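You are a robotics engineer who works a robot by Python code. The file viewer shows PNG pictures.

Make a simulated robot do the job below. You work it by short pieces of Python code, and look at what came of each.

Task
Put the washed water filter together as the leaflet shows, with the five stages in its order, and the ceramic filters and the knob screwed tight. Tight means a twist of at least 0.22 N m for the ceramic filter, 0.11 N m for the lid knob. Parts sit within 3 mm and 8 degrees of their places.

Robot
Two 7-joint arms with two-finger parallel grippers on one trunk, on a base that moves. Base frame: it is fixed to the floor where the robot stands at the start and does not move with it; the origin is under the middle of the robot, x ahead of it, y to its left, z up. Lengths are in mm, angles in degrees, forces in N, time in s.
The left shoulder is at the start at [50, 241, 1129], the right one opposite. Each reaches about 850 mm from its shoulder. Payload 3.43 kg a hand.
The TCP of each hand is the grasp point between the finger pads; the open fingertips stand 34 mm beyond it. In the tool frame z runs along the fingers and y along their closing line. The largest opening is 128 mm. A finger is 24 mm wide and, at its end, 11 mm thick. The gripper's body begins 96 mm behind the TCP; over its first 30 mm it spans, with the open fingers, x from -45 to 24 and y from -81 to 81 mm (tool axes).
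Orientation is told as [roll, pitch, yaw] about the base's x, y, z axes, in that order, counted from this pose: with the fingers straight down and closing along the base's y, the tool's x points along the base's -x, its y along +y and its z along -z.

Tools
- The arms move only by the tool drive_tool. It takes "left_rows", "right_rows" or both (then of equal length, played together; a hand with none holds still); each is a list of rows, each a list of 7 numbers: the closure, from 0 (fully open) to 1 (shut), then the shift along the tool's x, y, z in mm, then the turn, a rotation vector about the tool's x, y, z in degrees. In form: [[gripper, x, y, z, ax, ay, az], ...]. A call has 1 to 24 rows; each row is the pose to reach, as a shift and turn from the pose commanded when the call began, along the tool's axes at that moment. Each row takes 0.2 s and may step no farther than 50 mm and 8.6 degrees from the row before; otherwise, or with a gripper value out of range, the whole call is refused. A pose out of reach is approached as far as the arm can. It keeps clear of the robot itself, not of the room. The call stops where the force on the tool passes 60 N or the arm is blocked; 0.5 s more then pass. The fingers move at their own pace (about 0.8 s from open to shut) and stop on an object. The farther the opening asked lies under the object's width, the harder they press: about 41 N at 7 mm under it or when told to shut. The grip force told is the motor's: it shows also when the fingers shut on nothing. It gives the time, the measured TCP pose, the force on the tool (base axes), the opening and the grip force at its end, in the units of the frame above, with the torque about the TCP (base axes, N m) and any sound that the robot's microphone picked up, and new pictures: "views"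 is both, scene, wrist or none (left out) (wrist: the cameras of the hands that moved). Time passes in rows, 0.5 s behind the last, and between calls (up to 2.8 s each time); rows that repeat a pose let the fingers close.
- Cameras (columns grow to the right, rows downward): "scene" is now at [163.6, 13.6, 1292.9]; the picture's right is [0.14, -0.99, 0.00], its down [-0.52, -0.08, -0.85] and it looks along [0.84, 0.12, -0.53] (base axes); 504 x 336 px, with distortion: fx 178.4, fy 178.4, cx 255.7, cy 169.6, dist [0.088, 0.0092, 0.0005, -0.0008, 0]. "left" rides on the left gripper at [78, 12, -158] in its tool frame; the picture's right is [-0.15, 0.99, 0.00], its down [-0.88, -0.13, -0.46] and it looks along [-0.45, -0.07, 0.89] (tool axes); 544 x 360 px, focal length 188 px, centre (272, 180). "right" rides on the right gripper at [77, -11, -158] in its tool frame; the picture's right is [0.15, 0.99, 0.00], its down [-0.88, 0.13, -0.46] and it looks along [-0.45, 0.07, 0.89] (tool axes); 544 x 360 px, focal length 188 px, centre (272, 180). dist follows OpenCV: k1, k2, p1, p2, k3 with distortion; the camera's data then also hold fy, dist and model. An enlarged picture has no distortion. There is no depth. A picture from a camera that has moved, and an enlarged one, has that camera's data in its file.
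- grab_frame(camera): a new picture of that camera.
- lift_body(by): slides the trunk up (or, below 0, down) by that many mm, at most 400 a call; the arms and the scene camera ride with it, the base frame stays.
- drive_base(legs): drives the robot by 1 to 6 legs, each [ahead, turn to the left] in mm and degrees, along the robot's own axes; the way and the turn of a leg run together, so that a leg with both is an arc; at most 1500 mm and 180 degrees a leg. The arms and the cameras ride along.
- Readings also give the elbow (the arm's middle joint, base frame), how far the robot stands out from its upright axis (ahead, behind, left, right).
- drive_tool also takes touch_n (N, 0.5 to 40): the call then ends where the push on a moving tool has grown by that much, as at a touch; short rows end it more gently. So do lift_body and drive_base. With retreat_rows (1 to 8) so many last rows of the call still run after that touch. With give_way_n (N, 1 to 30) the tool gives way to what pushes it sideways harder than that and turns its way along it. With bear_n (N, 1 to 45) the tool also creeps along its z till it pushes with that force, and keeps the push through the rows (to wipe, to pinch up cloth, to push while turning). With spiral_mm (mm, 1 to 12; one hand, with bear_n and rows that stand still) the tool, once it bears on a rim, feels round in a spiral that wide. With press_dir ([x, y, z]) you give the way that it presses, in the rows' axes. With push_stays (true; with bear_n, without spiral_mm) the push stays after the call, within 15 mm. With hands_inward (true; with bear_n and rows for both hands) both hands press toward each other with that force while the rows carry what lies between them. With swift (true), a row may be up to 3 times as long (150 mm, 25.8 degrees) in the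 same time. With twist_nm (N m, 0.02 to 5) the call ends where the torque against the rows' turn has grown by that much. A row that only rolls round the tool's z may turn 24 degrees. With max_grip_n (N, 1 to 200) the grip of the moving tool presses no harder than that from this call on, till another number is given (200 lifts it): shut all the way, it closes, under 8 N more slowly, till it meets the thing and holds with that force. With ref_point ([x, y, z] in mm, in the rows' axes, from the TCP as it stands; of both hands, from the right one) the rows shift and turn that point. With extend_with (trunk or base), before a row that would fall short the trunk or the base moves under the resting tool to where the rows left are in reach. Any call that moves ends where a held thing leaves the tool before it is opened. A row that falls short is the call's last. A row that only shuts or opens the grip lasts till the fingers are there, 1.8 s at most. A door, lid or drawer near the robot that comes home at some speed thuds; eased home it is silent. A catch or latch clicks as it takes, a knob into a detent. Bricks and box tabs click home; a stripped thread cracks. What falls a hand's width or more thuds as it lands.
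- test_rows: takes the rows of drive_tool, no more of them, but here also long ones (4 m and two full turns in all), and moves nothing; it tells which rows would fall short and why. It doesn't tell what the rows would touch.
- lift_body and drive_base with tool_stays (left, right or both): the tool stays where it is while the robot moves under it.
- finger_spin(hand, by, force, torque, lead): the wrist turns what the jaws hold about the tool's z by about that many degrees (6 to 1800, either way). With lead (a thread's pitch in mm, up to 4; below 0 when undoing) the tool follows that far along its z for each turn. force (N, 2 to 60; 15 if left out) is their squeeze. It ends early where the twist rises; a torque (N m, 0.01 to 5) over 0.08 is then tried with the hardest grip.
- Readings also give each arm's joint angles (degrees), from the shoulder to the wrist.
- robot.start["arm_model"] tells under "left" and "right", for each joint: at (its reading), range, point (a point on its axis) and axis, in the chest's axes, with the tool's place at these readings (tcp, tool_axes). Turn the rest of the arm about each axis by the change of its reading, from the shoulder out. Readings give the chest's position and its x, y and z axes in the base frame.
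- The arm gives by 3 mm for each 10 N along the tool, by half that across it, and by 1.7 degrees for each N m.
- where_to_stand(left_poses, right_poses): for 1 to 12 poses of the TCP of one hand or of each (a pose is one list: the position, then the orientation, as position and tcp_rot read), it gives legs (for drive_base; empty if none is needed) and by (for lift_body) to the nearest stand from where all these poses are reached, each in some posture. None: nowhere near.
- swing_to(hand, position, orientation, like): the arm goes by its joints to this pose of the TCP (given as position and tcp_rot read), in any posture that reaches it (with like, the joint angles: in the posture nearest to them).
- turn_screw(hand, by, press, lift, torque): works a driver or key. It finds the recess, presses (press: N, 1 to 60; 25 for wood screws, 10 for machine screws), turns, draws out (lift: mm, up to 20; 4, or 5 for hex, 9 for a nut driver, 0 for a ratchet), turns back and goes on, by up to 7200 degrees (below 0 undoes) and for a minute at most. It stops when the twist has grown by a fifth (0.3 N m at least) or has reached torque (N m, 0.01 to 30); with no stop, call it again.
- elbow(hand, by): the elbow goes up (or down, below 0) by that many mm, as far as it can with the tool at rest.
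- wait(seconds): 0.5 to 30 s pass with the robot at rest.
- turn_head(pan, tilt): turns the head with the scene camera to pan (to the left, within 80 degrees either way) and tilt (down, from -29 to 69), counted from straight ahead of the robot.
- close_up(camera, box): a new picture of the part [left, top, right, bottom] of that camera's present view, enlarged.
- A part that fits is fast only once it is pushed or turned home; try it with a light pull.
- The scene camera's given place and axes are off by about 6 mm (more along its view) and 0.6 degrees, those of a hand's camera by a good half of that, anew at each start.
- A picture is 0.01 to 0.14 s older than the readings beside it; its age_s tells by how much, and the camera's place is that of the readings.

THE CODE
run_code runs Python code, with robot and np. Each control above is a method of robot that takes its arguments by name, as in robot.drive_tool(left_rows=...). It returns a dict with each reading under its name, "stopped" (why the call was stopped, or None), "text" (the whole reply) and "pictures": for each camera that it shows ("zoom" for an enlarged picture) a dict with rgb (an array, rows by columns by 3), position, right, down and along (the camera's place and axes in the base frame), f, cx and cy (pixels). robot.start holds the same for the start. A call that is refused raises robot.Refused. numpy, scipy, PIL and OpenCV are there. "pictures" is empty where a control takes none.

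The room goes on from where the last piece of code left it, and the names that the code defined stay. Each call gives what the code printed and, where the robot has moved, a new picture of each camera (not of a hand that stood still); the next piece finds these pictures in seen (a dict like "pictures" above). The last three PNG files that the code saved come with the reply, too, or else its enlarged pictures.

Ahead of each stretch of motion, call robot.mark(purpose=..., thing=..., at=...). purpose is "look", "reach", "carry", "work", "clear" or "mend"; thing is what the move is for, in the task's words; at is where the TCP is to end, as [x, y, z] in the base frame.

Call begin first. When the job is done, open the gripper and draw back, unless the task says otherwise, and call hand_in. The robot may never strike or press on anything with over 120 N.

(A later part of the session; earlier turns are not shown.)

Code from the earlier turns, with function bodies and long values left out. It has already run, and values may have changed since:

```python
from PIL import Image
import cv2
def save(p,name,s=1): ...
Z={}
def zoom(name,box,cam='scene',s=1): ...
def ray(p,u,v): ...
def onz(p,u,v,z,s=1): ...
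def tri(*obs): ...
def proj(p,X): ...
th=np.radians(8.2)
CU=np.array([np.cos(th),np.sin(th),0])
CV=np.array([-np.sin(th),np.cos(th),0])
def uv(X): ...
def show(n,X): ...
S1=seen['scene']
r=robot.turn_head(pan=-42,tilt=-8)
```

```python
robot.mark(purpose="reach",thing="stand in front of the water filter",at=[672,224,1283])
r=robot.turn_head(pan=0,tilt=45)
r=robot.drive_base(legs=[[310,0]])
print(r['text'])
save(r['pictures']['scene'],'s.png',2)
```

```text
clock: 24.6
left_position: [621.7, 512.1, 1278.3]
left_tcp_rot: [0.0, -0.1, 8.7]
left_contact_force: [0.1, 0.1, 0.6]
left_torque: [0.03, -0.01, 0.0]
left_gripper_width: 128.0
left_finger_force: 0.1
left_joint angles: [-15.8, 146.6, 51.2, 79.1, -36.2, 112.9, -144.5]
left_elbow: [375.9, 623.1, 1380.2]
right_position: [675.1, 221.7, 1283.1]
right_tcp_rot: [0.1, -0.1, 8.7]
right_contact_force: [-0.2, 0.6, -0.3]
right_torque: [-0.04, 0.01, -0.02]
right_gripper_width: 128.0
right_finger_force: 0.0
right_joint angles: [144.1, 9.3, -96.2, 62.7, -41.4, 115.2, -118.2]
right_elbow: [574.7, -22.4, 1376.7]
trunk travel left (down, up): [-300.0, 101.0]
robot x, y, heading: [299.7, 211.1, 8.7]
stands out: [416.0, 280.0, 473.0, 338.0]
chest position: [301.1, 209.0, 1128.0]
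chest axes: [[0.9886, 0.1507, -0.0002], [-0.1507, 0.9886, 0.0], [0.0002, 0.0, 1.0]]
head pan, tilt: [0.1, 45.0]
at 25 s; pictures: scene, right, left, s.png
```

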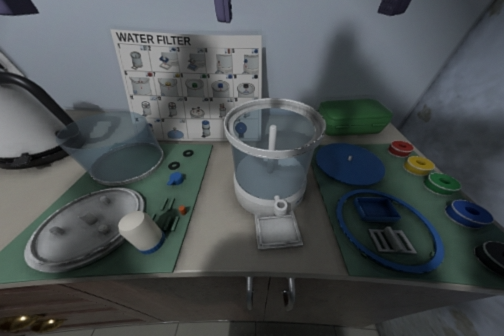

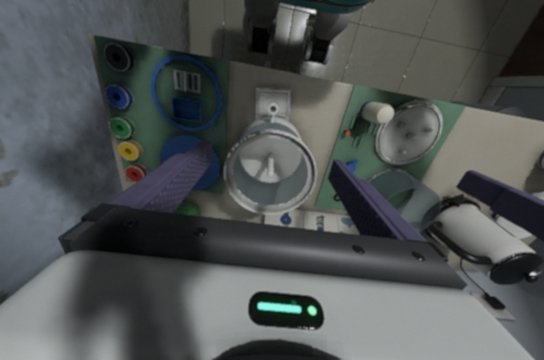

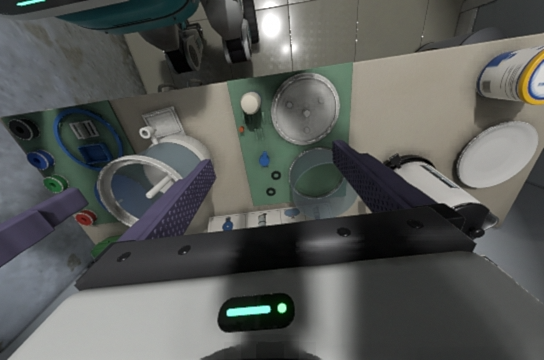

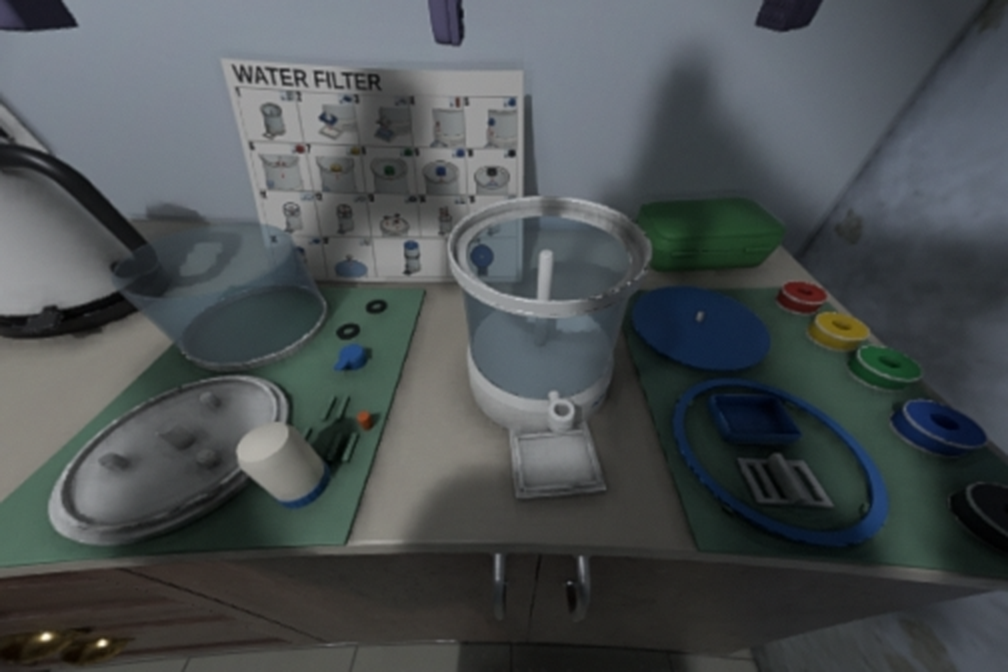

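```python
W=dict(seen)
zoom('h1',[180,80,390,235],cam='right',s=2)
zoom('h2',[220,65,360,225],cam='left',s=2)
zoom('h3',[30,100,230,250],cam='left',s=2)
```

```text
at 25 s; pictures: h1.png, h2.png, h3.png
```

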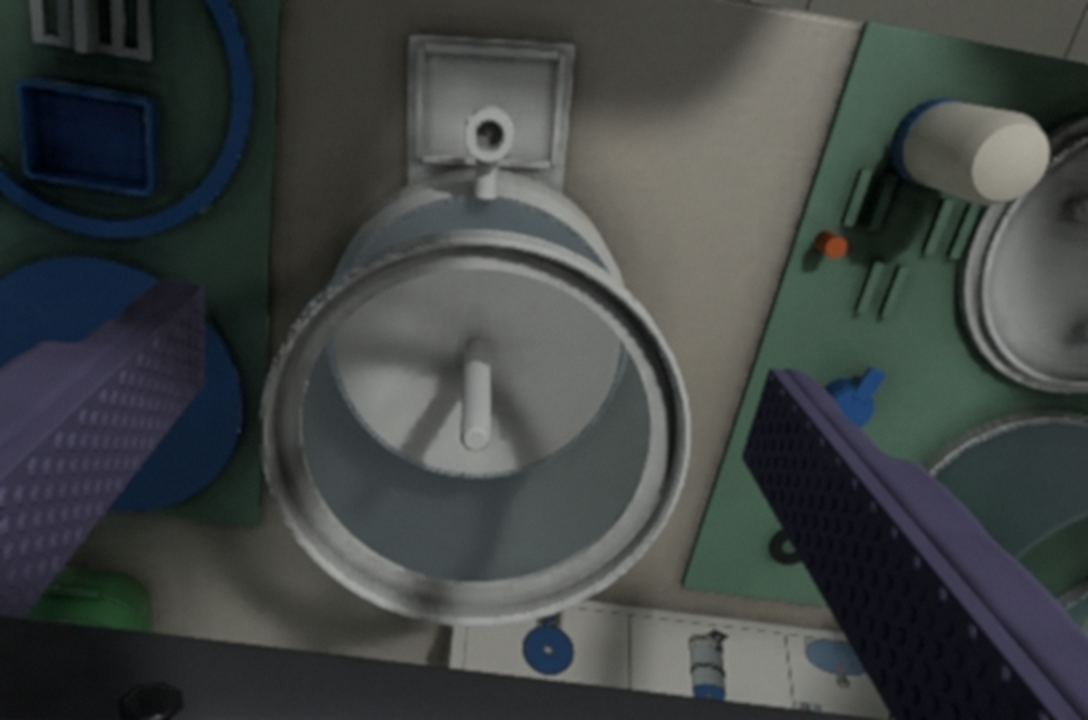

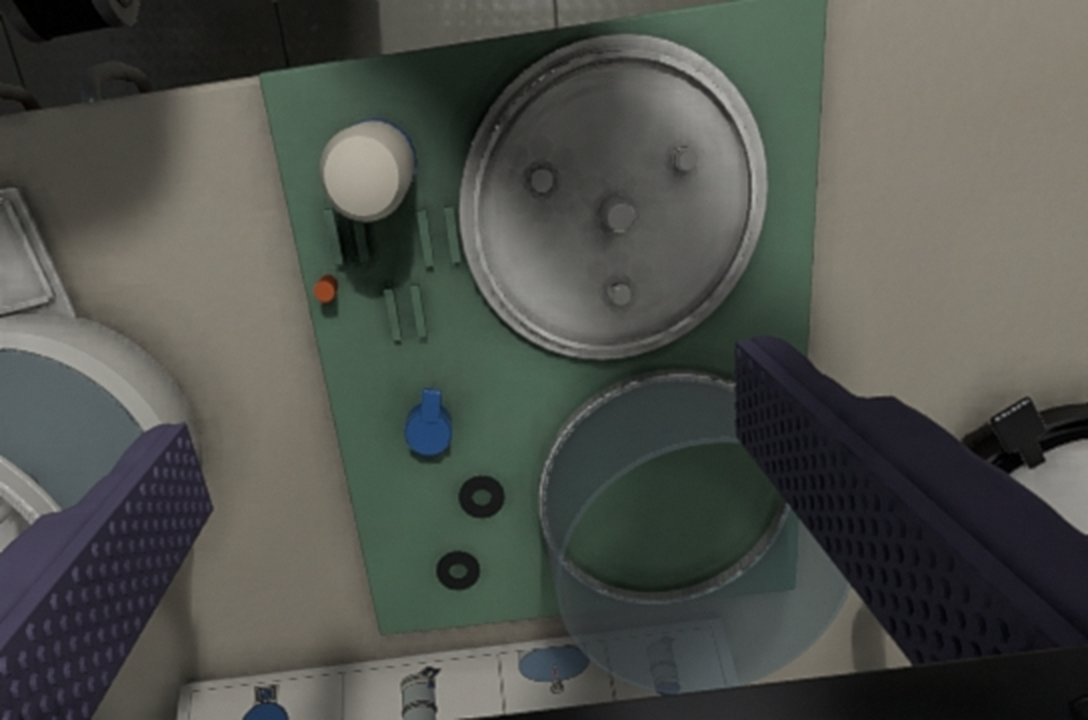

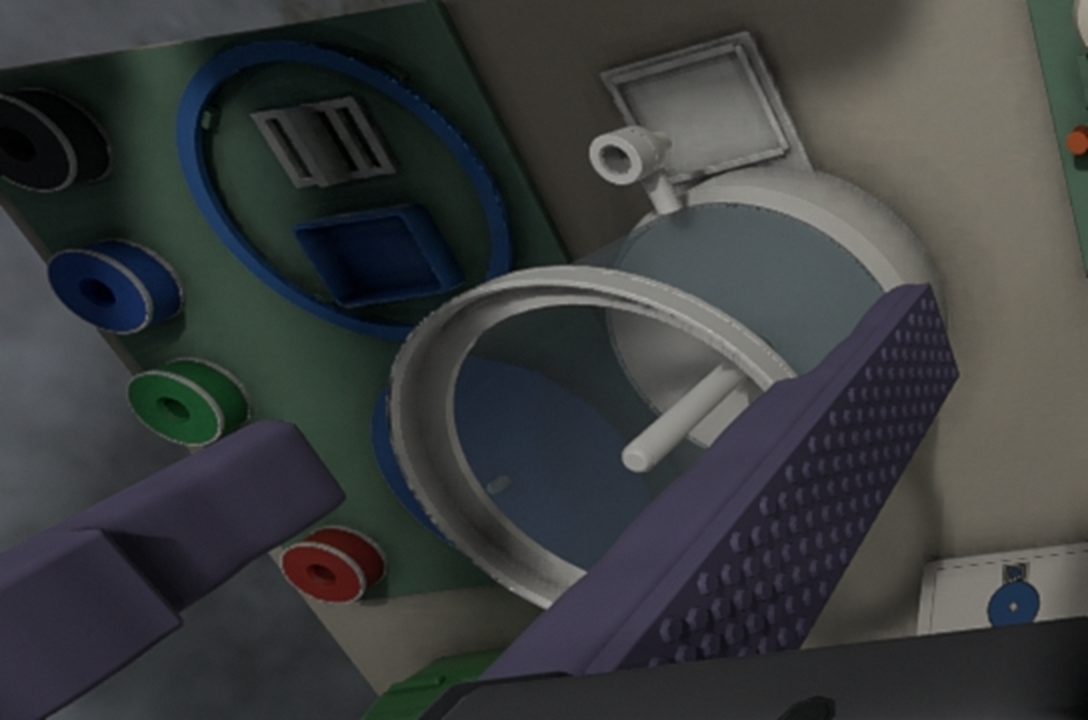

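```python
zoom('i1',[155,140,215,195],s=2)
zoom('i2',[180,95,265,145],s=2)
zoom('i3',[110,185,200,260],s=2)
print(tri((Z['f1'],600,108,2),(Z['h2'],458,570,2)),tri((Z['f1'],512,172,2),(Z['h2'],481,496,2)))
print(onz(Z['e3'],960,130,0,2),onz(Z['e3'],960,130,400,2))
```

```text
(array([854.5, 509.2, 910.6]), [0.0, 0.0]) (array([795.1, 525.1, 910.6]), [0.2, 0.2])
[-1370.94  -329.12     0.  ] [-980.71 -156.1   400.  ]
at 25 s; pictures: i1.png, i2.png, i3.png
```

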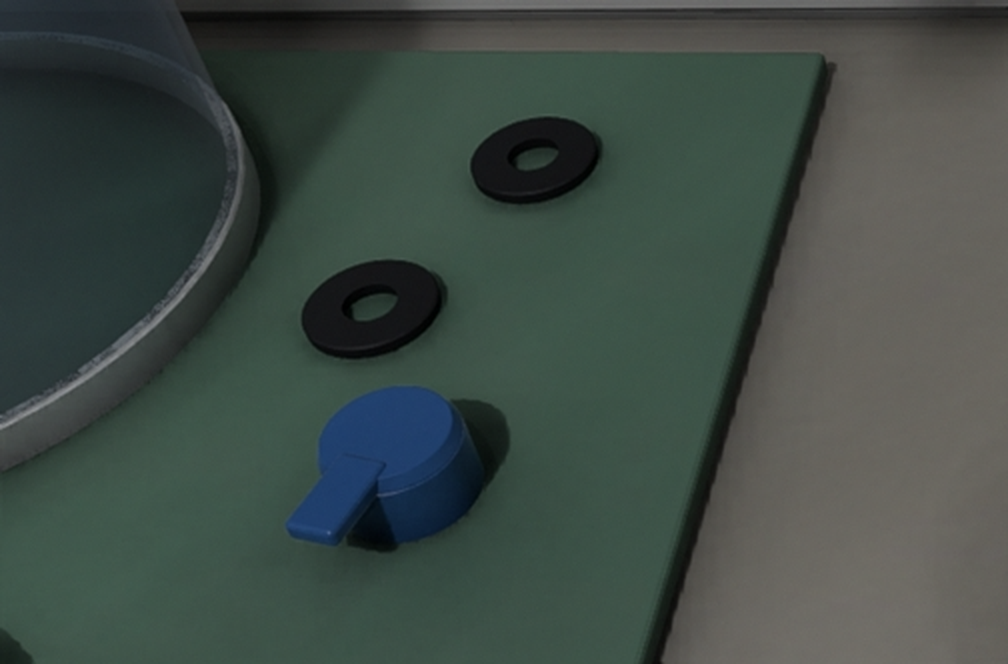

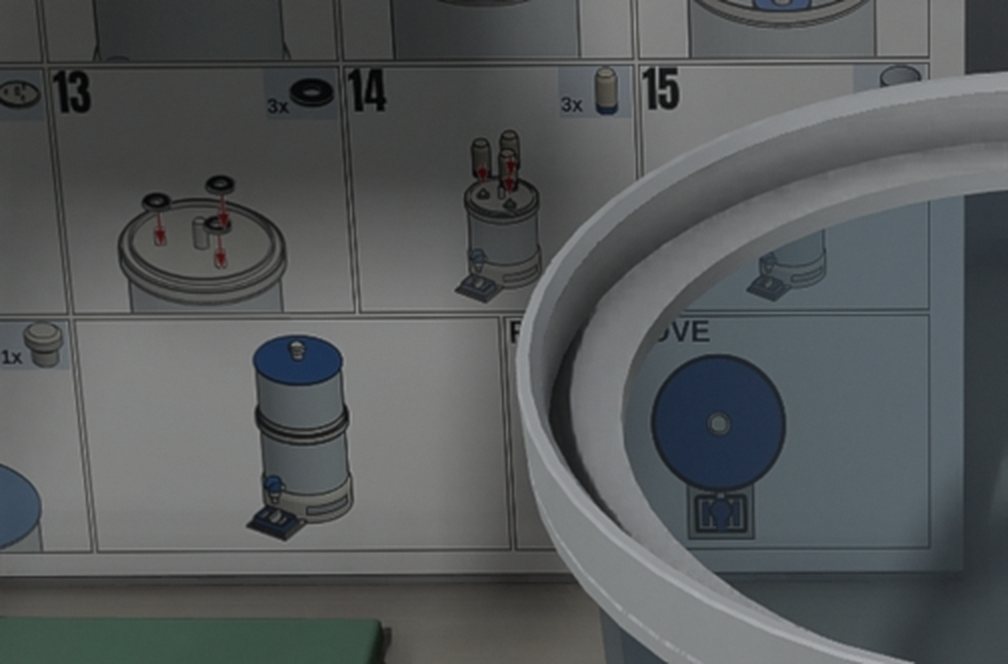

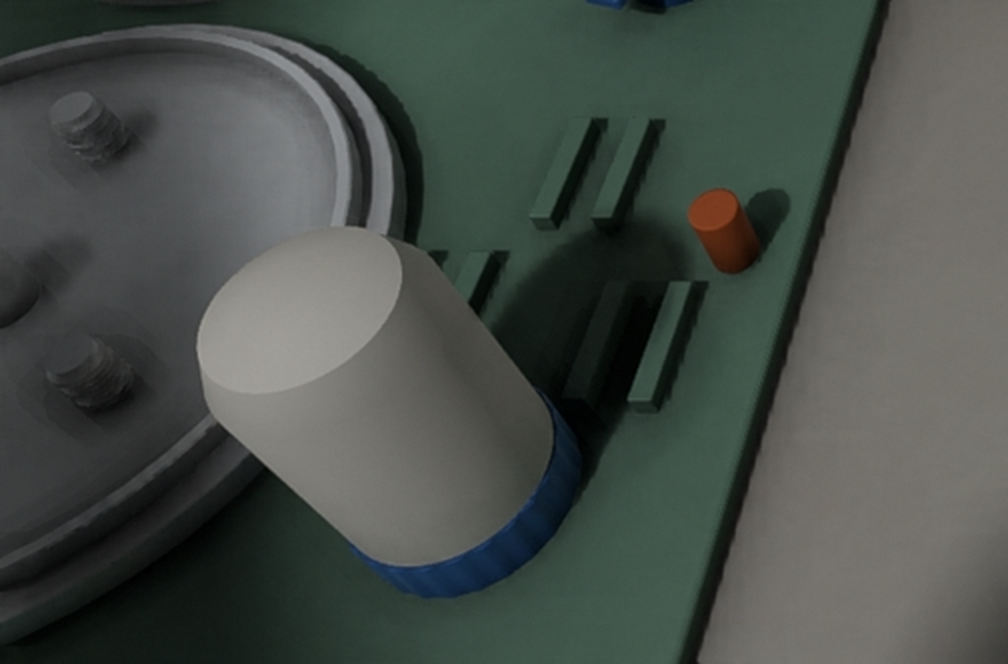

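```python
zoom('j1',[215,265,335,336],s=2)
zoom('j2',[305,90,410,150],s=2)
zoom('j3',[150,0,470,90],cam='left',s=2)
```

```text
at 25 s; pictures: j1.png, j2.png, j3.png
```

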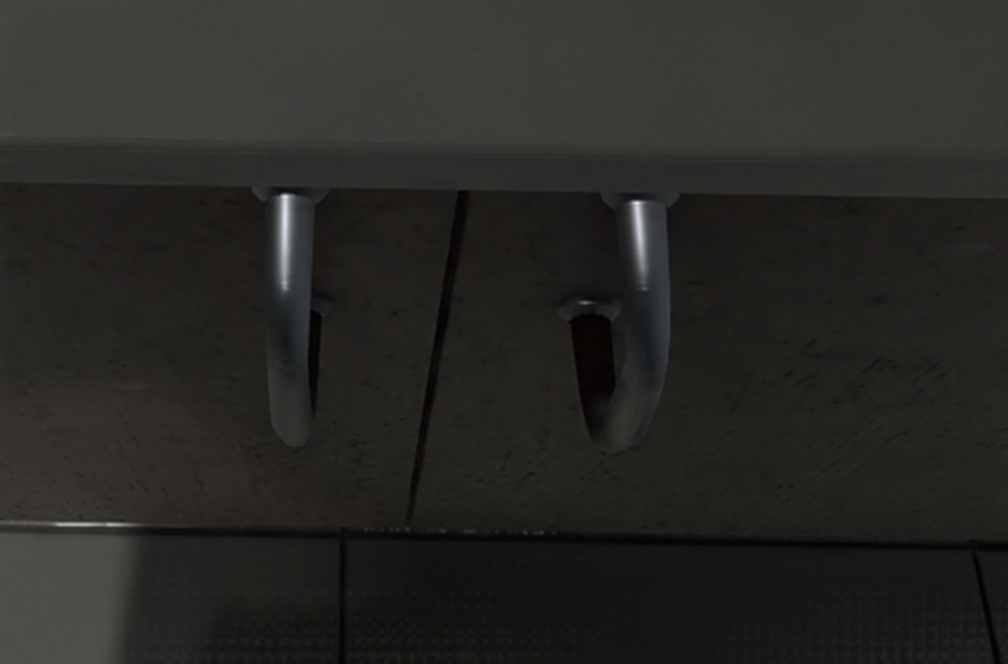

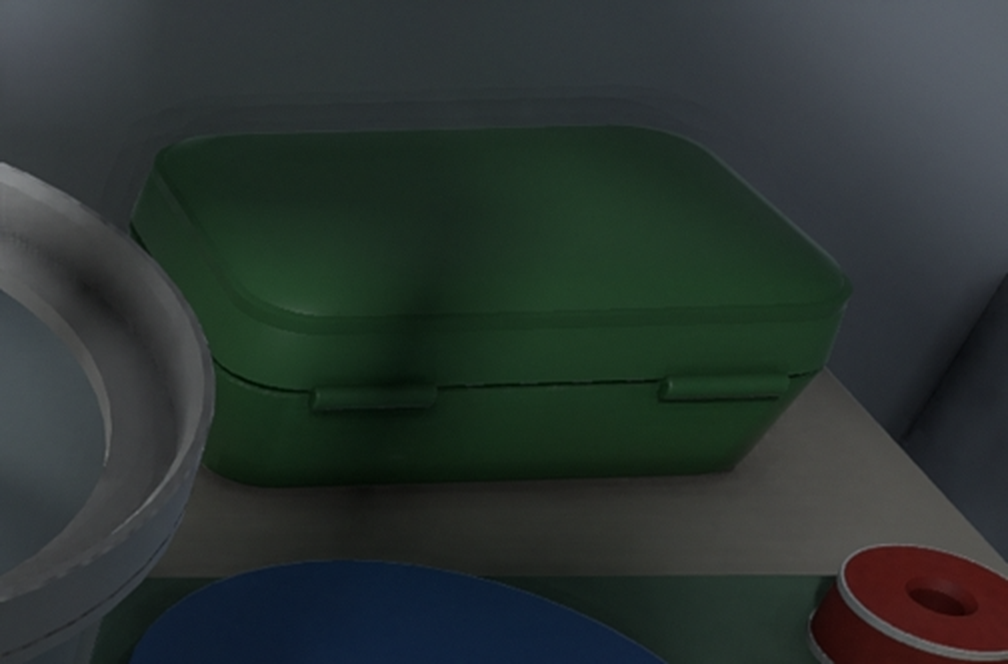

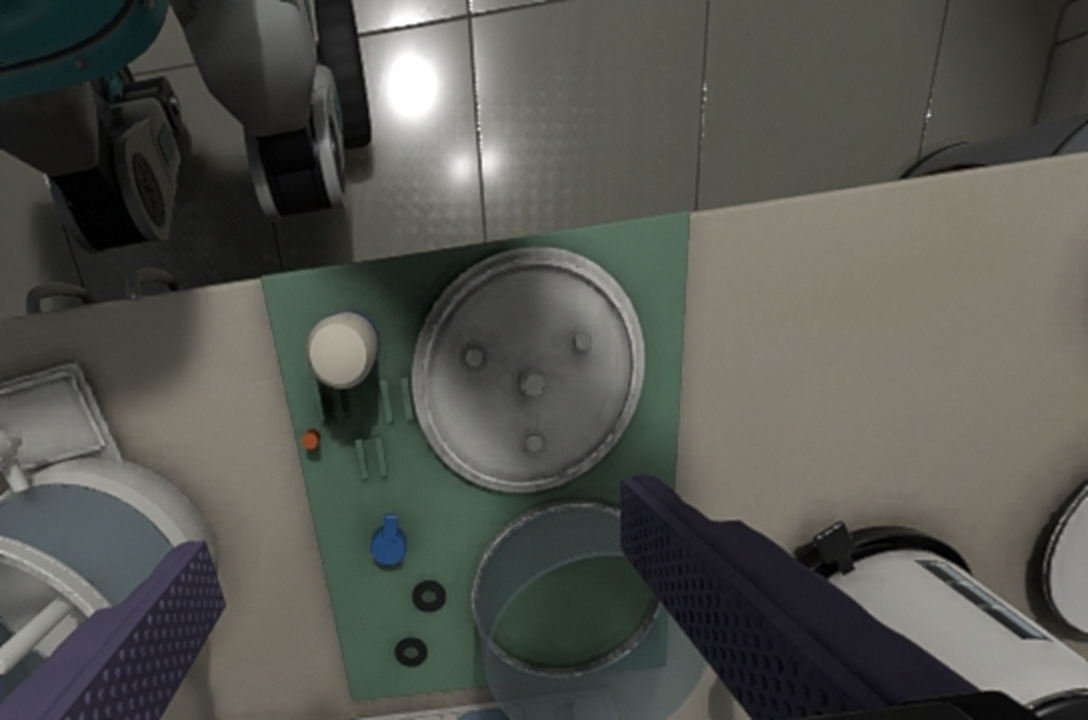

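```python
def ortho(p,u0,u1,v0,v1,z,res=0.5):
    U=np.arange(u1,u0,-res);V=np.arange(v1,v0,-res)
    UU,VV=np.meshgrid(U,V,indexing='ij')
    X=UU[...,None]*CU+VV[...,None]*CV+np.array([0,0,z])
    q=proj(p,X.reshape(-1,3)).reshape(len(U),len(V),2).astype(np.float32)-0.5
    return cv2.remap(p['rgb'],q[...,0],q[...,1],cv2.INTER_CUBIC)
im=ortho(Z['h2'],560,1000,280,680,911,0.5)
Image.fromarray(im).save('o1.png')
for n,q in [('w1',(458,570)),('w2',(481,496)),('railA',(346,235)),('railB',(439,238)),('railC',(405,313))]: show(n,onz(Z['h2'],*q,912,2))
```

```text
w1 [853.7 509.2 912. ] uv [917.6 382.3 912. ]
w2 [794.5 524.9 912. ] uv [861.2 406.2 912. ]
railA [622.7 441.7 912. ] uv [679.3 348.4 912. ]
railB [624.1 497.1 912. ] uv [688.6 403.  912. ]
railC [668.9 475.7 912. ] uv [729.9 375.4 912. ]
at 25 s; pictures: o1.png
```

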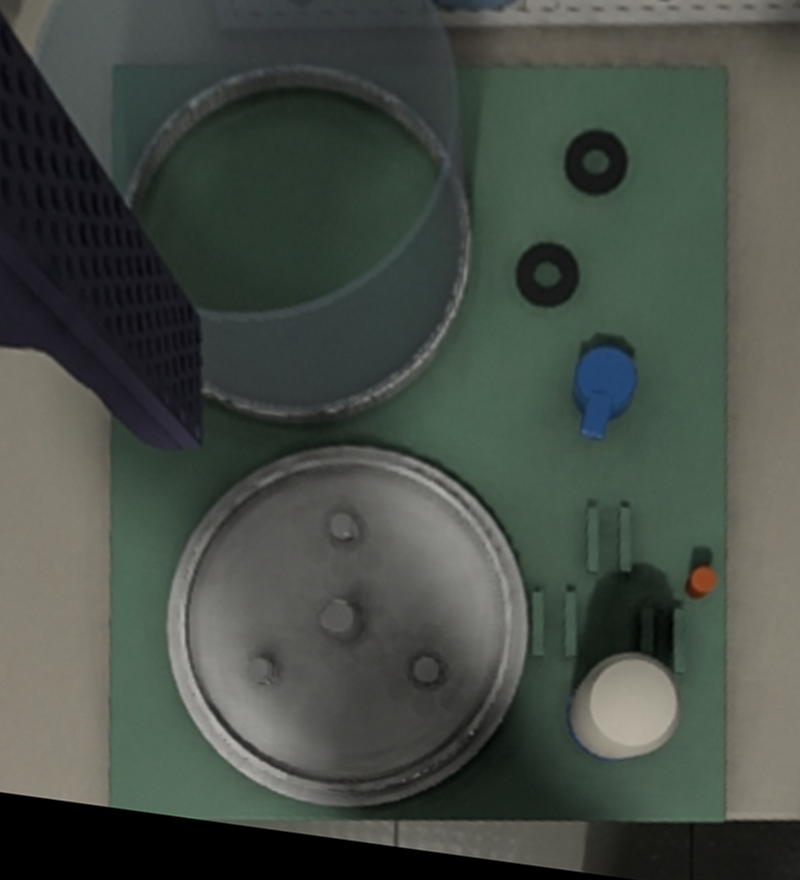

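```python
def bright(p,name,s=2,g=0.7,gain=None):
    a=p['rgb'].astype(float)/255
    if gain is None: gain=1/np.percentile(a,99.5)
    a=np.clip(a*gain,0,1)**g
    im=Image.fromarray((a*255).astype(np.uint8)).resize((int(a.shape[1]*s),int(a.shape[0]*s)),Image.BICUBIC); im.save(name)
def zoom(name,box,cam='scene',s=2,g=0.75):
    r=robot.close_up(camera=cam,box=[int(round(b)) for b in box])
    p=r['pictures']['zoom']; Z[name]=p
    bright(p,name+'.png',s,g)
    return p
zoom('k1',[235,185,325,255])
zoom('k2',[340,185,440,262])
zoom('k3',[235,78,315,138],cam='right')
```

```text
at 25 s; pictures: k1.png, k2.png, k3.png
```

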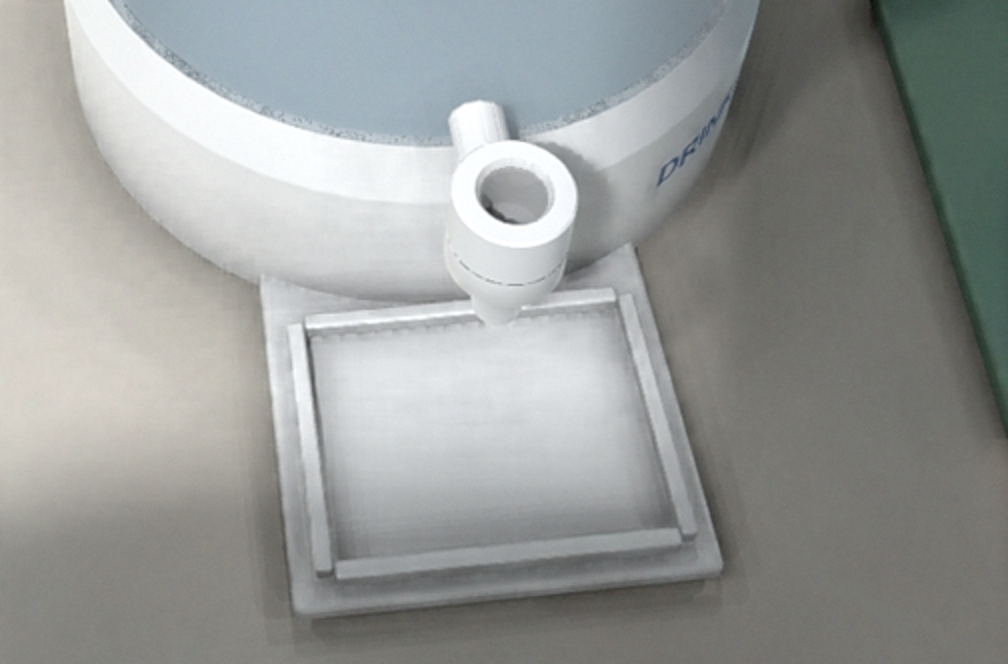

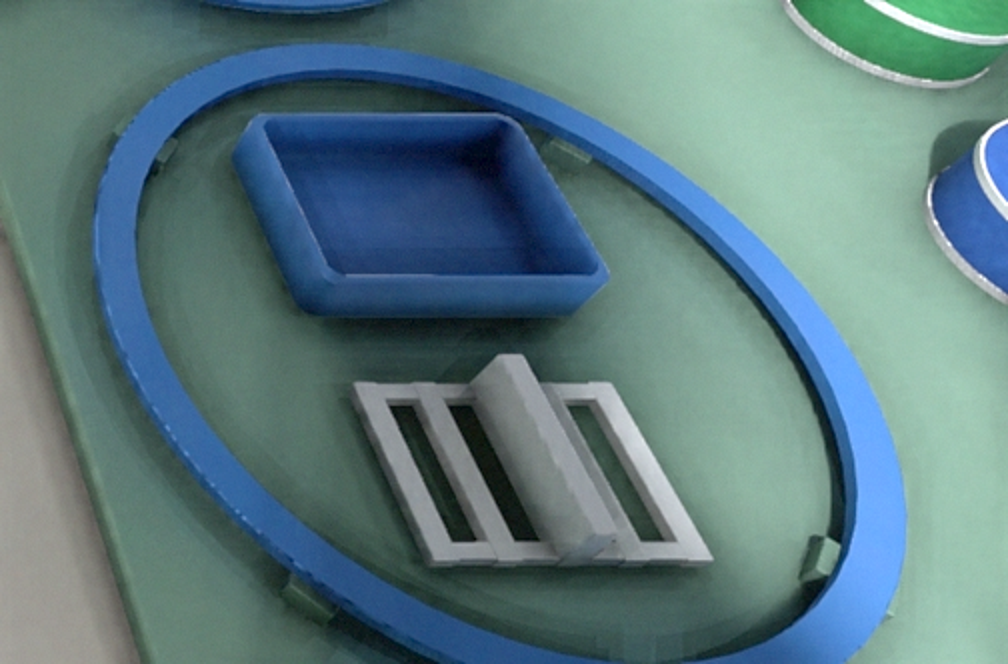

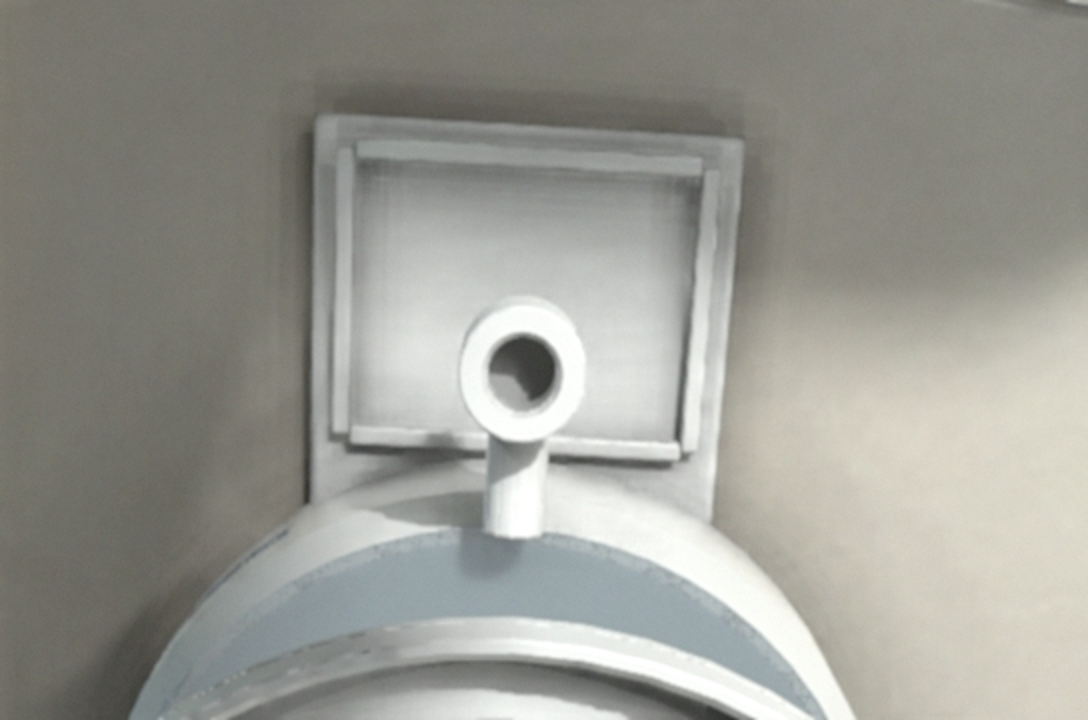

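```python
from scipy.optimize import least_squares
from scipy.spatial.transform import Rotation as Rot
CAM={}  # picture name -> camera
for n in 'leaf leftmat rightmat l1 l2 l3 l4 m1 m2 t1 t2 all a1 a3 b1 b2 b3 c1 c2 f1 f3 i1 i2 i3 j1 j2 k1 k2'.split(): CAM[n]='scene'
for n in 'hl a2 f2 h2 h3 j3'.split(): CAM[n]='left'
for n in 'hr hr2 e1 e2 h1 k3'.split(): CAM[n]='right'
OBS={}  # point -> {pic:(u,v)} in 2x pixels
OBS['hFL']=dict(t2=(245,585),k1=(296,605),k3=(743,141),h3=(748,33))
OBS['hFR']=dict(t2=(694,555),k1=(721,566),k3=(316,117),h3=(601,74))
OBS['tap']=dict(t2=(430,92),k1=(514,194),k3=(523,372),h3=(615,158),c2=(208,640))
OBS['rod']=dict(t1=(398,115),c2=(246,345),h1=(476,437),h3=(634,459),l4=(759,190))
OBS['plug']=dict(m1=(520,373),hl=(208,545),b1=(697,421),f1=(610,346),f2=(198,532),h1=(835,245),h2=(325,291),i3=(714,209))
OBS['w1']=dict(m1=(629,146),b1=(859,279),f1=(600,108),h2=(458,570),i1=(534,156))
OBS['w2']=dict(m1=(522,205),f1=(512,172),h2=(481,496),i1=(371,304),b1=(733,280))
OBS['lFR']=dict(m1=(423,648),hl=(117,288),hr=(181,127),b1=(516,573),f1=(600,624),f2=(81,143),h1=(868,23),h2=(261,74),e1=(329,145))
OBS['lBR']=dict(m1=(808,108),f1=(770,68),h1=(685,583),h2=(381,633),i1=(824,56))
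OBS['filt']=dict(m1=(232,318),hr=(445,383),b1=(536,268),f1=(380,277),f2=(313,484),h1=(1011,165),h2=(361,179),i3=(301,310),e1=(68,270))
OBS['post']=dict(m2=(198,620),hr=(647,397),b1=(316,195),f1=(60,333),f2=(815,450),h2=(620,217))
OBS['gFL']=dict(k2=(432,560),hr2=(773,291),rightmat=(288,524),h3=(355,97),t1=(800,582))
OBS['gFR']=dict(k2=(713,560),hr2=(604,292),rightmat=(446,524),h3=(251,113),t1=(934,582))
OBS['red']=dict(rightmat=(590,154),h3=(322,572),a3=(734,489),j2=(943,598),c2=(792,457))
OBS['green']=dict(rightmat=(690,276),h3=(172,408),c2=(882,578))
OBS['lFL']=dict(hl=(936,80),j3=(689,212),e1=(513,655),f3=(263,152))
ERR={c:np.zeros(6) for c in ['scene','left','right']}
SIG={'scene':np.array([4,4,6,.4,.4,.4]),'left':np.array([2.2,2.2,3,.25,.25,.25]),'right':np.array([2.2,2.2,3,.25,.25,.25])}
def Rcam(p):
    R=np.stack([p['right'],p['down'],p['along']],1).astype(float)
    U,_,Vt=np.linalg.svd(R); return U@Vt
def corr(p,e,d=None):
    R=Rcam(p); t=np.array(p['position'],float)+R@e[:3]; R=R@Rot.from_rotvec(np.radians(e[3:6])).as_matrix()
    if d is not None: t=t+d[:3]; R=Rot.from_rotvec(np.radians(d[3:])).as_matrix()@R
    q=dict(p); q.update(position=t,right=R[:,0],down=R[:,1],along=R[:,2]); return q
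def key(n): return (CAM[n],)+tuple(np.round(Z[n]['position'],0))
PD={}; PT={}
EXTRA=[]  # functions of (err,pts) giving residuals
def ba(verbose=True,sp=0.5,sr=0.06):
    global PD
    names=[k for k in OBS if len(OBS[k])>=2]
    keys=sorted({key(n) for k in names for n in OBS[k]}); ki={k:i for i,k in enumerate(keys)}
    cams=['scene','left','right']
    X0=[PT[k] if k in PT else tri(*[(Z[n],*q,2) for n,q in OBS[k].items()])[0] for k in names]
    x0=np.concatenate([np.concatenate([ERR[c] for c in cams]),np.concatenate([PD.get(k,np.zeros(6)) for k in keys]),np.ravel(X0)])
    pics=sorted({n for k in names for n in OBS[k]})
    byp={n:[(i,np.array(OBS[k][n])/2) for i,k in enumerate(names) if n in OBS[k]] for n in pics}
    def res(x,det=False):
        E={c:x[6*i:6*i+6] for i,c in enumerate(cams)}; D=x[18:18+6*len(keys)].reshape(-1,6); X=x[18+6*len(keys):].reshape(-1,3)
        r=[E[c]/SIG[c] for c in cams]+[(D/np.array([sp]*3+[sr]*3)).ravel()]; out=[]
        for n in pics:
            p=corr(Z[n],E[CAM[n]],D[ki[key(n)]]); I=[i for i,_ in byp[n]]
            e=proj(p,X[I])-np.array([q for _,q in byp[n]])
            r.append((e/0.9).ravel())
            if det: out+=[(names[i],n,(2*ee).round(1)) for i,ee in zip(I,e)]
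        for f in EXTRA: r.append(np.atleast_1d(f(E,dict(zip(names,X)))))
        return out if det else np.concatenate(r)
    s=least_squares(res,x0,loss='soft_l1',f_scale=2.0)
    x=s.x
    for i,c in enumerate(cams): ERR[c]=x[6*i:6*i+6]
    PD={k:x[18+6*i:24+6*i] for k,i in ki.items()}
    PT.update(dict(zip(names,x[18+6*len(keys):].reshape(-1,3))))
    sd=np.sqrt(np.diag(np.linalg.inv(s.jac.T@s.jac)))
    for i,c in enumerate(cams): print(c,ERR[c],'+-',sd[6*i:6*i+6])
    if verbose:
        for i,k in enumerate(names): print(k,PT[k].round(1),'uv',uv(PT[k]),'+-',sd[18+6*len(keys)+3*i:][:3].round(1))
    print('big',[o for o in res(x,True) if np.abs(o[2]).max()>3.5])
def C(n): return corr(Z[n],ERR[CAM[n]],PD.get(key(n)))
ba()
print({k:v.round(2) for k,v in PD.items()})
```

```text
scene [ 1.82 -3.79  1.59 -0.26 -0.16  0.4 ] +- [1.19 1.39 1.11 0.12 0.09 0.07]
left [ 1.15  0.62  5.28 -0.19 -0.17  0.2 ] +- [1.43 1.48 1.62 0.14 0.1  0.09]
right [ 0.09  1.32  5.41 -0.08 -0.13 -0.16] +- [1.33 1.46 1.56 0.13 0.1  0.09]
hFL [601.7 250.4 904.1] uv [631.2 162.1 904.1] +- [1.  1.1 1.7]
hFR [623.7 162.2 903.4] uv [640.5  71.6 903.4] +- [1.  1.1 1.7]
tap [649.8 215.9 994.2] uv [673.9 121.  994.2] +- [1.  1.1 1.6]
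rod [ 763.9  244.  1086.1] uv [ 790.9  132.5 1086.1] +- [1.3 1.2 1.8]
plug [656.  430.  927.9] uv [710.6 332.1 927.9] +- [1.2 1.3 1.8]
w1 [858.7 508.6 909.6] uv [922.4 380.9 909.6] +- [1.9 1.7 2.3]
w2 [799.6 524.8 909.9] uv [866.3 405.4 909.9] +- [1.7 1.6 2.2]
lFR [542.7 399.4 903.6] uv [594.1 317.9 903.6] +- [1.1 1.2 1.8]
lBR [916.5 450.  904.6] uv [971.3 314.7 904.6] +- [2.1 1.6 2.4]
filt [587.  462.9 992.3] uv [647.  374.5 992.3] +- [1.1 1.2 1.7]
post [611.6 598.2 945.8] uv [690.6 504.8 945.8] +- [1.3 1.4 1.9]
gFL [634.5  23.5 910.1] uv [631.4 -67.3 910.1] +- [1.1 1.1 1.7]
gFR [643.8 -38.9 909.9] uv [ 631.7 -130.4  909.9] +- [1.1 1.2 1.7]
red [ 955.9 -125.2  928.6] uv [ 928.3 -260.2  928.6] +- [2.  1.5 2.1]
green [ 823.  -158.4  930.1] uv [ 792.  -274.1  930.1] +- [1.9 1.5 2. ]
lFL [501.8 704.9 904.6] uv [597.2 626.1 904.6] +- [1.5 2.  2.4]
big [('lFR', 'e1', array([-5.1, -0.4])), ('filt', 'e1', array([5.6, 0.2])), ('red', 'rightmat', array([-0.5,  4.3]))]
{('left', np.float64(230.0), np.float64(464.0), np.float64(1437.0)): array([-0.01,  0.06, -0.09,  0.  ,  0.01,  0.02]), ('left', np.float64(284.0), np.float64(262.0), np.float64(1437.0)): array([ 0.09, -0.11, -0.14, -0.04, -0.01, -0.  ]), ('left', np.float64(544.0), np.float64(511.0), np.float64(1436.0)): array([-0.02,  0.1 ,  0.14,  0.03, -0.01, -0.03]), ('right', np.float64(37.0), np.float64(295.0), np.float64(1443.0)): array([-0.04,  0.14, -0.09,  0.01,  0.01,  0.03]), ('right', np.float64(291.0), np.float64(-55.0), np.float64(1443.0)): array([ 0.31,  0.02, -0.1 , -0.03, -0.02, -0.04]), ('right', np.float64(599.0), np.float64(198.0), np.float64(1442.0)): array([-0.34, -0.08,  0.12,  0.01,  0.03,  0.01]), ('scene', np.float64(95.0), np.float64(94.0), np.float64(1304.0)): array([-0.05, -0.06,  0.02, -0.  , -0.02, -0.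  ]), ('scene', np.float64(143.0), np.float64(185.0), np.float64(1272.0)): array([-0.23,  0.05,  0.12,  0.03,  0.01, -0.02]), ('scene', np.float64(163.0), np.float64(8.0), np.float64(1355.0)): array([ 0.11, -0.12,  0.11, -0.02, -0.04, -0.01]), ('scene', np.float64(164.0), np.float64(14.0), np.float64(1293.0)): array([ 0.18, -0.11,  0.02,  0.03,  0.01, -0.02]), ('scene', np.float64(456.0), np.float64(233.0), np.float64(1272.0)): array([ 0.  ,  0.11, -0.12, -0.01,  0.04,  0.02])}
at 25 s; pictures: none, as the robot has not moved
```

```python
zoom('fr',[170,120,380,220],cam='right'); CAM['fr']='right'
zoom('fl',[170,120,380,220],cam='left'); CAM['fl']='left'
def Rt(rpy): return Rot.from_euler('xyz',rpy,degrees=True).as_matrix()@np.diag([-1,1,-1.])
ST=r
for n,h in [('fr','right'),('fl','left')]:
    R=Rt(ST[h+'_tcp_rot']); t=np.array(ST[h+'_position'])
    print(h,'cam in tool',R.T@(Z[n]['position']-t),R.T@Z[n]['along'],R.T@Z[n]['right'])
    for x in (12,-12):
        for y in (-64,64):
            print((x,y),2*proj(Z[n],t+R@np.array([x,y,34]))[0],2*proj(C(n),t+R@np.array([x,y,34]))[0])
```

```text
right cam in tool [  78.55  -11.74 -158.86] [-0.45  0.07  0.89] [ 0.14  0.99 -0.  ]
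(12, -64) [227.83 235.74] [221.78 223.95]
(12, 64) [835.25 320.25] [844.93 312.71]
(-12, -64) [227.27 343.07] [221.37 334.48]
(-12, 64) [804.5  419.21] [812.7  414.43]
left cam in tool [  76.88   10.79 -158.03] [-0.45 -0.07  0.89] [-0.15  0.99  0.  ]
(12, -64) [223.25 316.69] [211.89 308.93]
(12, 64) [835.27 231.02] [839.64 217.7 ]
(-12, -64) [254.1  416.62] [244.7 411.4]
(-12, 64) [835.67 339.48] [840.29 329.56]
at 25 s; pictures: fr.png, fl.png
```

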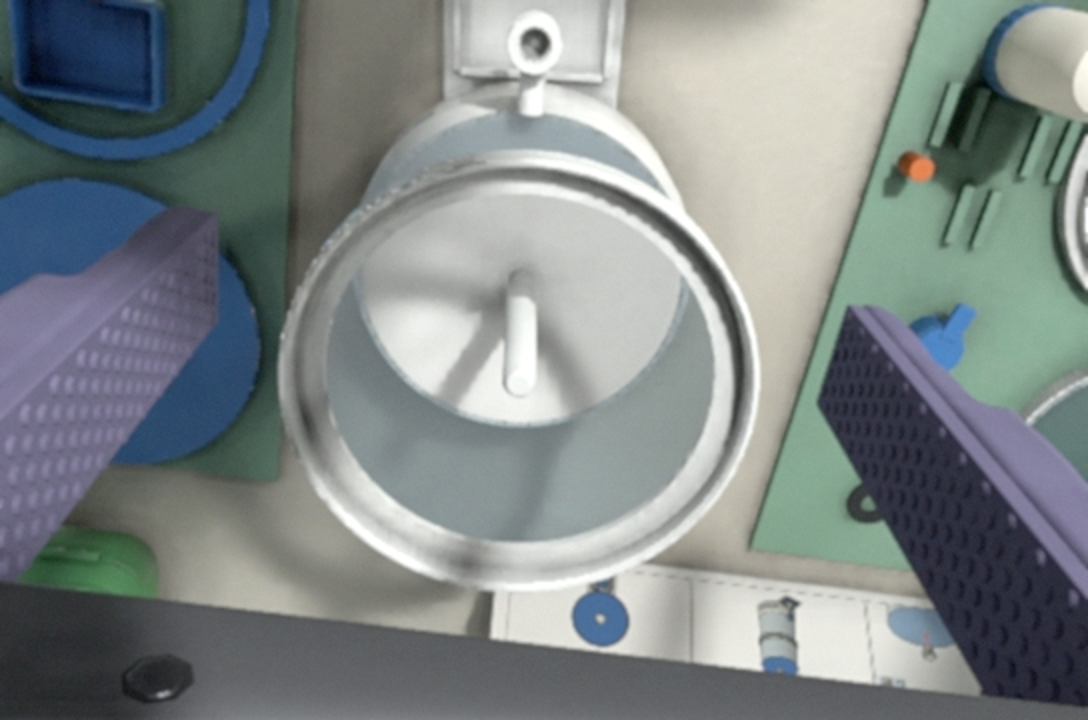

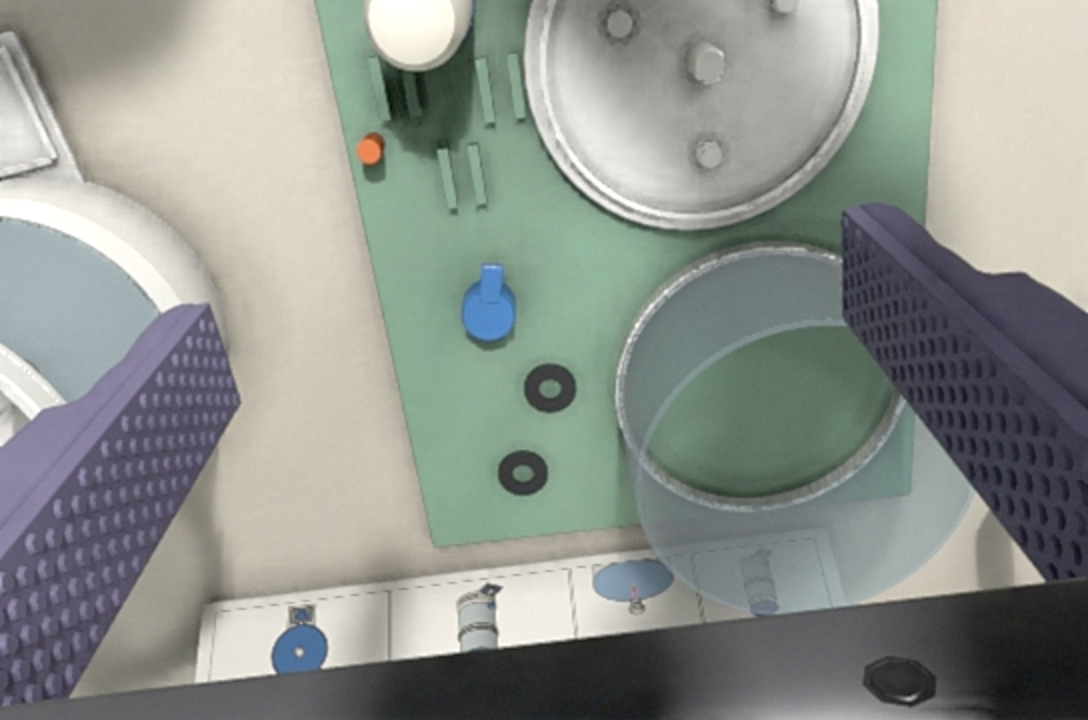

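```python
def T(**o):
    X,e=tri(*[(C(n),*q,2) for n,q in o.items()]); return X,e
def PZ(n,q,z): return onz(C(n),*q,z,2)
def sh(name,**o):
    X,e=T(**o); print(name,X,'uv',uv(X),e); return X
sh('tray FL',k2=(328,277),h1=(157,96),t1=(782,479),hr2=(783,449))
sh('tray FR',k2=(610,272),h1=(20,82),t1=(923,479),hr2=(594,449))
sh('tray BL',k2=(255,115),h1=(156,195),t1=(776,431))
sh('tray BR',k2=(512,113),h1=(24,180),t1=(910,431))
sh('kerb in FL',k1=(336,561),k3=(700,170),t2=(286,536))
sh('kerb in FR',k1=(677,529),k3=(358,154),t2=(645,511))
sh('kerb in BL',k1=(306,328),k3=(680,443),t2=(315,380))
sh('kerb in BR',k1=(615,299),k3=(351,428),t2=(655,350))
sh('nozzle tip front',k1=(500,325),t2=(455,276))
sh('fin FL top',k2=(590,538),hr2=(696,316),t1=(864,562))
sh('fin FR top',k2=(617,534),hr2=(679,316),t1=(875,561))
sh('fin BL top',k2=(497,355),hr2=(697,410),t1=(853,507))
sh('fin BR top',k2=(522,355),hr2=(680,410),t1=(864,507))
sh('grid BL',k2=(353,382),hr2=(773,388),t1=(795,529))
sh('grid BR',k2=(611,382),hr2=(607,388),t1=(921,529))
print(onz(C('k1'),305,614,900,2),onz(C('k2'),450,316,905,2))
```

```text
tray FL [692.9  37.8 927.1] uv [691.2 -61.4 927.1] [1.5, 3.0, 0.9, 1.7]
tray FR [707.4 -33.6 923.5] uv [ 695.4 -134.2  923.5] [1.1, 1.2, 0.9, 1.2]
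tray BL [744.5  44.1 924. ] uv [743.2 -62.5 924. ] [1.8, 1.7, 0.6]
tray BR [759.5 -28.8 920. ] uv [ 747.6 -136.8  920. ] [0.3, 0.2, 0.2]
kerb in FL [609.4 243.2 911.2] uv [637.9 153.8 911.2] [0.3, 0.2, 0.2]
kerb in FR [627.4 172.9 910.6] uv [645.6  81.6 910.6] [0.4, 0.3, 0.4]
kerb in BL [662.8 257.2 910. ] uv [692.7 160.  910. ] [0.3, 0.1, 0.3]
kerb in BR [681.1 186.  911.1] uv [700.7  87.  911.1] [0.7, 0.2, 0.5]
nozzle tip front [645.5 214.6 952.9] uv [669.5 120.3 952.9] [0.1, 0.1]
fin FL top [639.5  -5.3 922.2] uv [632.2 -96.5 922.2] [0.7, 1.4, 0.8]
fin FR top [640.8 -11.  922.4] uv [ 632.7 -102.3  922.4] [0.5, 1.0, 0.8]
fin BL top [681.4   1.1 923. ] uv [674.6 -96.1 923. ] [0.3, 1.0, 0.8]
fin BR top [682.5  -4.8 922.8] uv [ 674.8 -102.1  922.8] [0.4, 0.8, 0.7]
grid BL [676.9  29.4 909.9] uv [674.2 -67.4 909.9] [0.3, 1.1, 1.0]
grid BR [686.9 -33.3 908.8] uv [ 675.1 -130.9  908.8] [0.3, 1.3, 1.2]
[602.18 248.76 900.  ] [702.45  -2.89 905.  ]
at 25 s; pictures: none, as the robot has not moved
```

```python
from scipy.spatial.transform import Slerp
from scipy.interpolate import PchipInterpolator
ST=dict(r)
def upd(res):
    for k,v in res.items():
        if k!='pictures': ST[k]=v
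    return res
def meas(h): return np.array(ST[h+'_position'],float),Rt(ST[h+'_tcp_rot'])
def RR(yaw,tilt=0,roll=0): return Rt([roll,-tilt,yaw])
def rel(base,p,R,g):
    p0,R0=base
    return [float(g),*map(float,R0.T@(np.array(p,float)-p0)),*map(float,np.degrees(Rot.from_matrix(R0.T@R).as_rotvec()))]
def test(h,poses):
    b=meas(h); rows=[rel(b,p,R,0) for p,R in poses]
    t=robot.test_rows(**{h+'_rows':rows}); print(t['text']); return t
def W3(u,v,z): return u*CU+v*CV+np.array([0,0,z])
KC=np.array([645.2,214.8,0]); TY=14.3
def tk(u,v,z): a=np.radians(TY); return KC+np.array([u*np.cos(a)-v*np.sin(a),u*np.sin(a)+v*np.cos(a),z])
def tcp_from_tip(tip,R): return np.array(tip)-34*R[:,2]
for tilt in (20,30,40):
    R=RR(TY,tilt); print('tilt',tilt)
    test('right',[(W3(700,-100,1100),RR(8,tilt)),(tcp_from_tip(W3(650,-100,918),RR(8,tilt)),RR(8,tilt)),(tcp_from_tip(tk(-45,0,940),R),R),(tcp_from_tip(tk(-8,0,918),R),R)])
print('red'); test('right',[(W3(750,-150,1100),RR(8)),(W3(928,-260,1000),RR(8)),(W3(928,-260,942),RR(8)),(W3(791,132,1150),RR(8)),(W3(791,132,1005),RR(8))])
print('left'); test('left',[(W3(710,332,1100),RR(8)),(W3(710,332,945),RR(8)),(W3(674,121,1060),RR(8)),(W3(922,381,940),RR(8)),(W3(875,535,1100),RR(8)),(W3(791,132,1280),RR(8))])
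```

```text
tilt 20
right hand would fall short: row 2, 3, 4 (row 2: joint 4 at its end (1 is at the shoulder); short by 63.0 mm and 0.0 degrees; another posture of the arm reaches the last pose; with extend_with the robot looks for a place from which the rows are in reach)
tilt 30
right hand would fall short: row 2, 3, 4 (row 2: joint 4 at its end (1 is at the shoulder); short by 120.0 mm and 0.0 degrees; the last pose is in reach with the trunk moved by 50.0 mm; with extend_with the robot looks for a place from which the rows are in reach)
tilt 40
right hand would fall short: row 2, 3, 4 (row 2: joint 4 at its end (1 is at the shoulder); short by 172.0 mm and 0.0 degrees; no clear posture reaches the last pose from here; it does with the base -100.0 mm ahead and 0.0 to the left; it does with the tool turned by [-21.0, 17.0, -14.0] degrees about the base axes; with extend_with the robot looks for a place from which the rows are in reach)
red
right hand would fall short: row 2, 3 (row 2: joint 7 at its end (1 is at the shoulder); short by 20.0 mm and 0.0 degrees; another posture of the arm reaches the last pose; with extend_with the robot looks for a place from which the rows are in reach)
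left
left hand would fall short: row 3, 4, 5, 6 (row 3: joint 1, 2 at its end (1 is at the shoulder); short by 171.0 mm and 0.0 degrees; no clear posture reaches the last pose from here; it does with the tool turned by [-30.0, -4.0, 0.0] degrees about the base axes; with extend_with the robot looks for a place from which the rows are in reach)
at 25 s; pictures: scene
```

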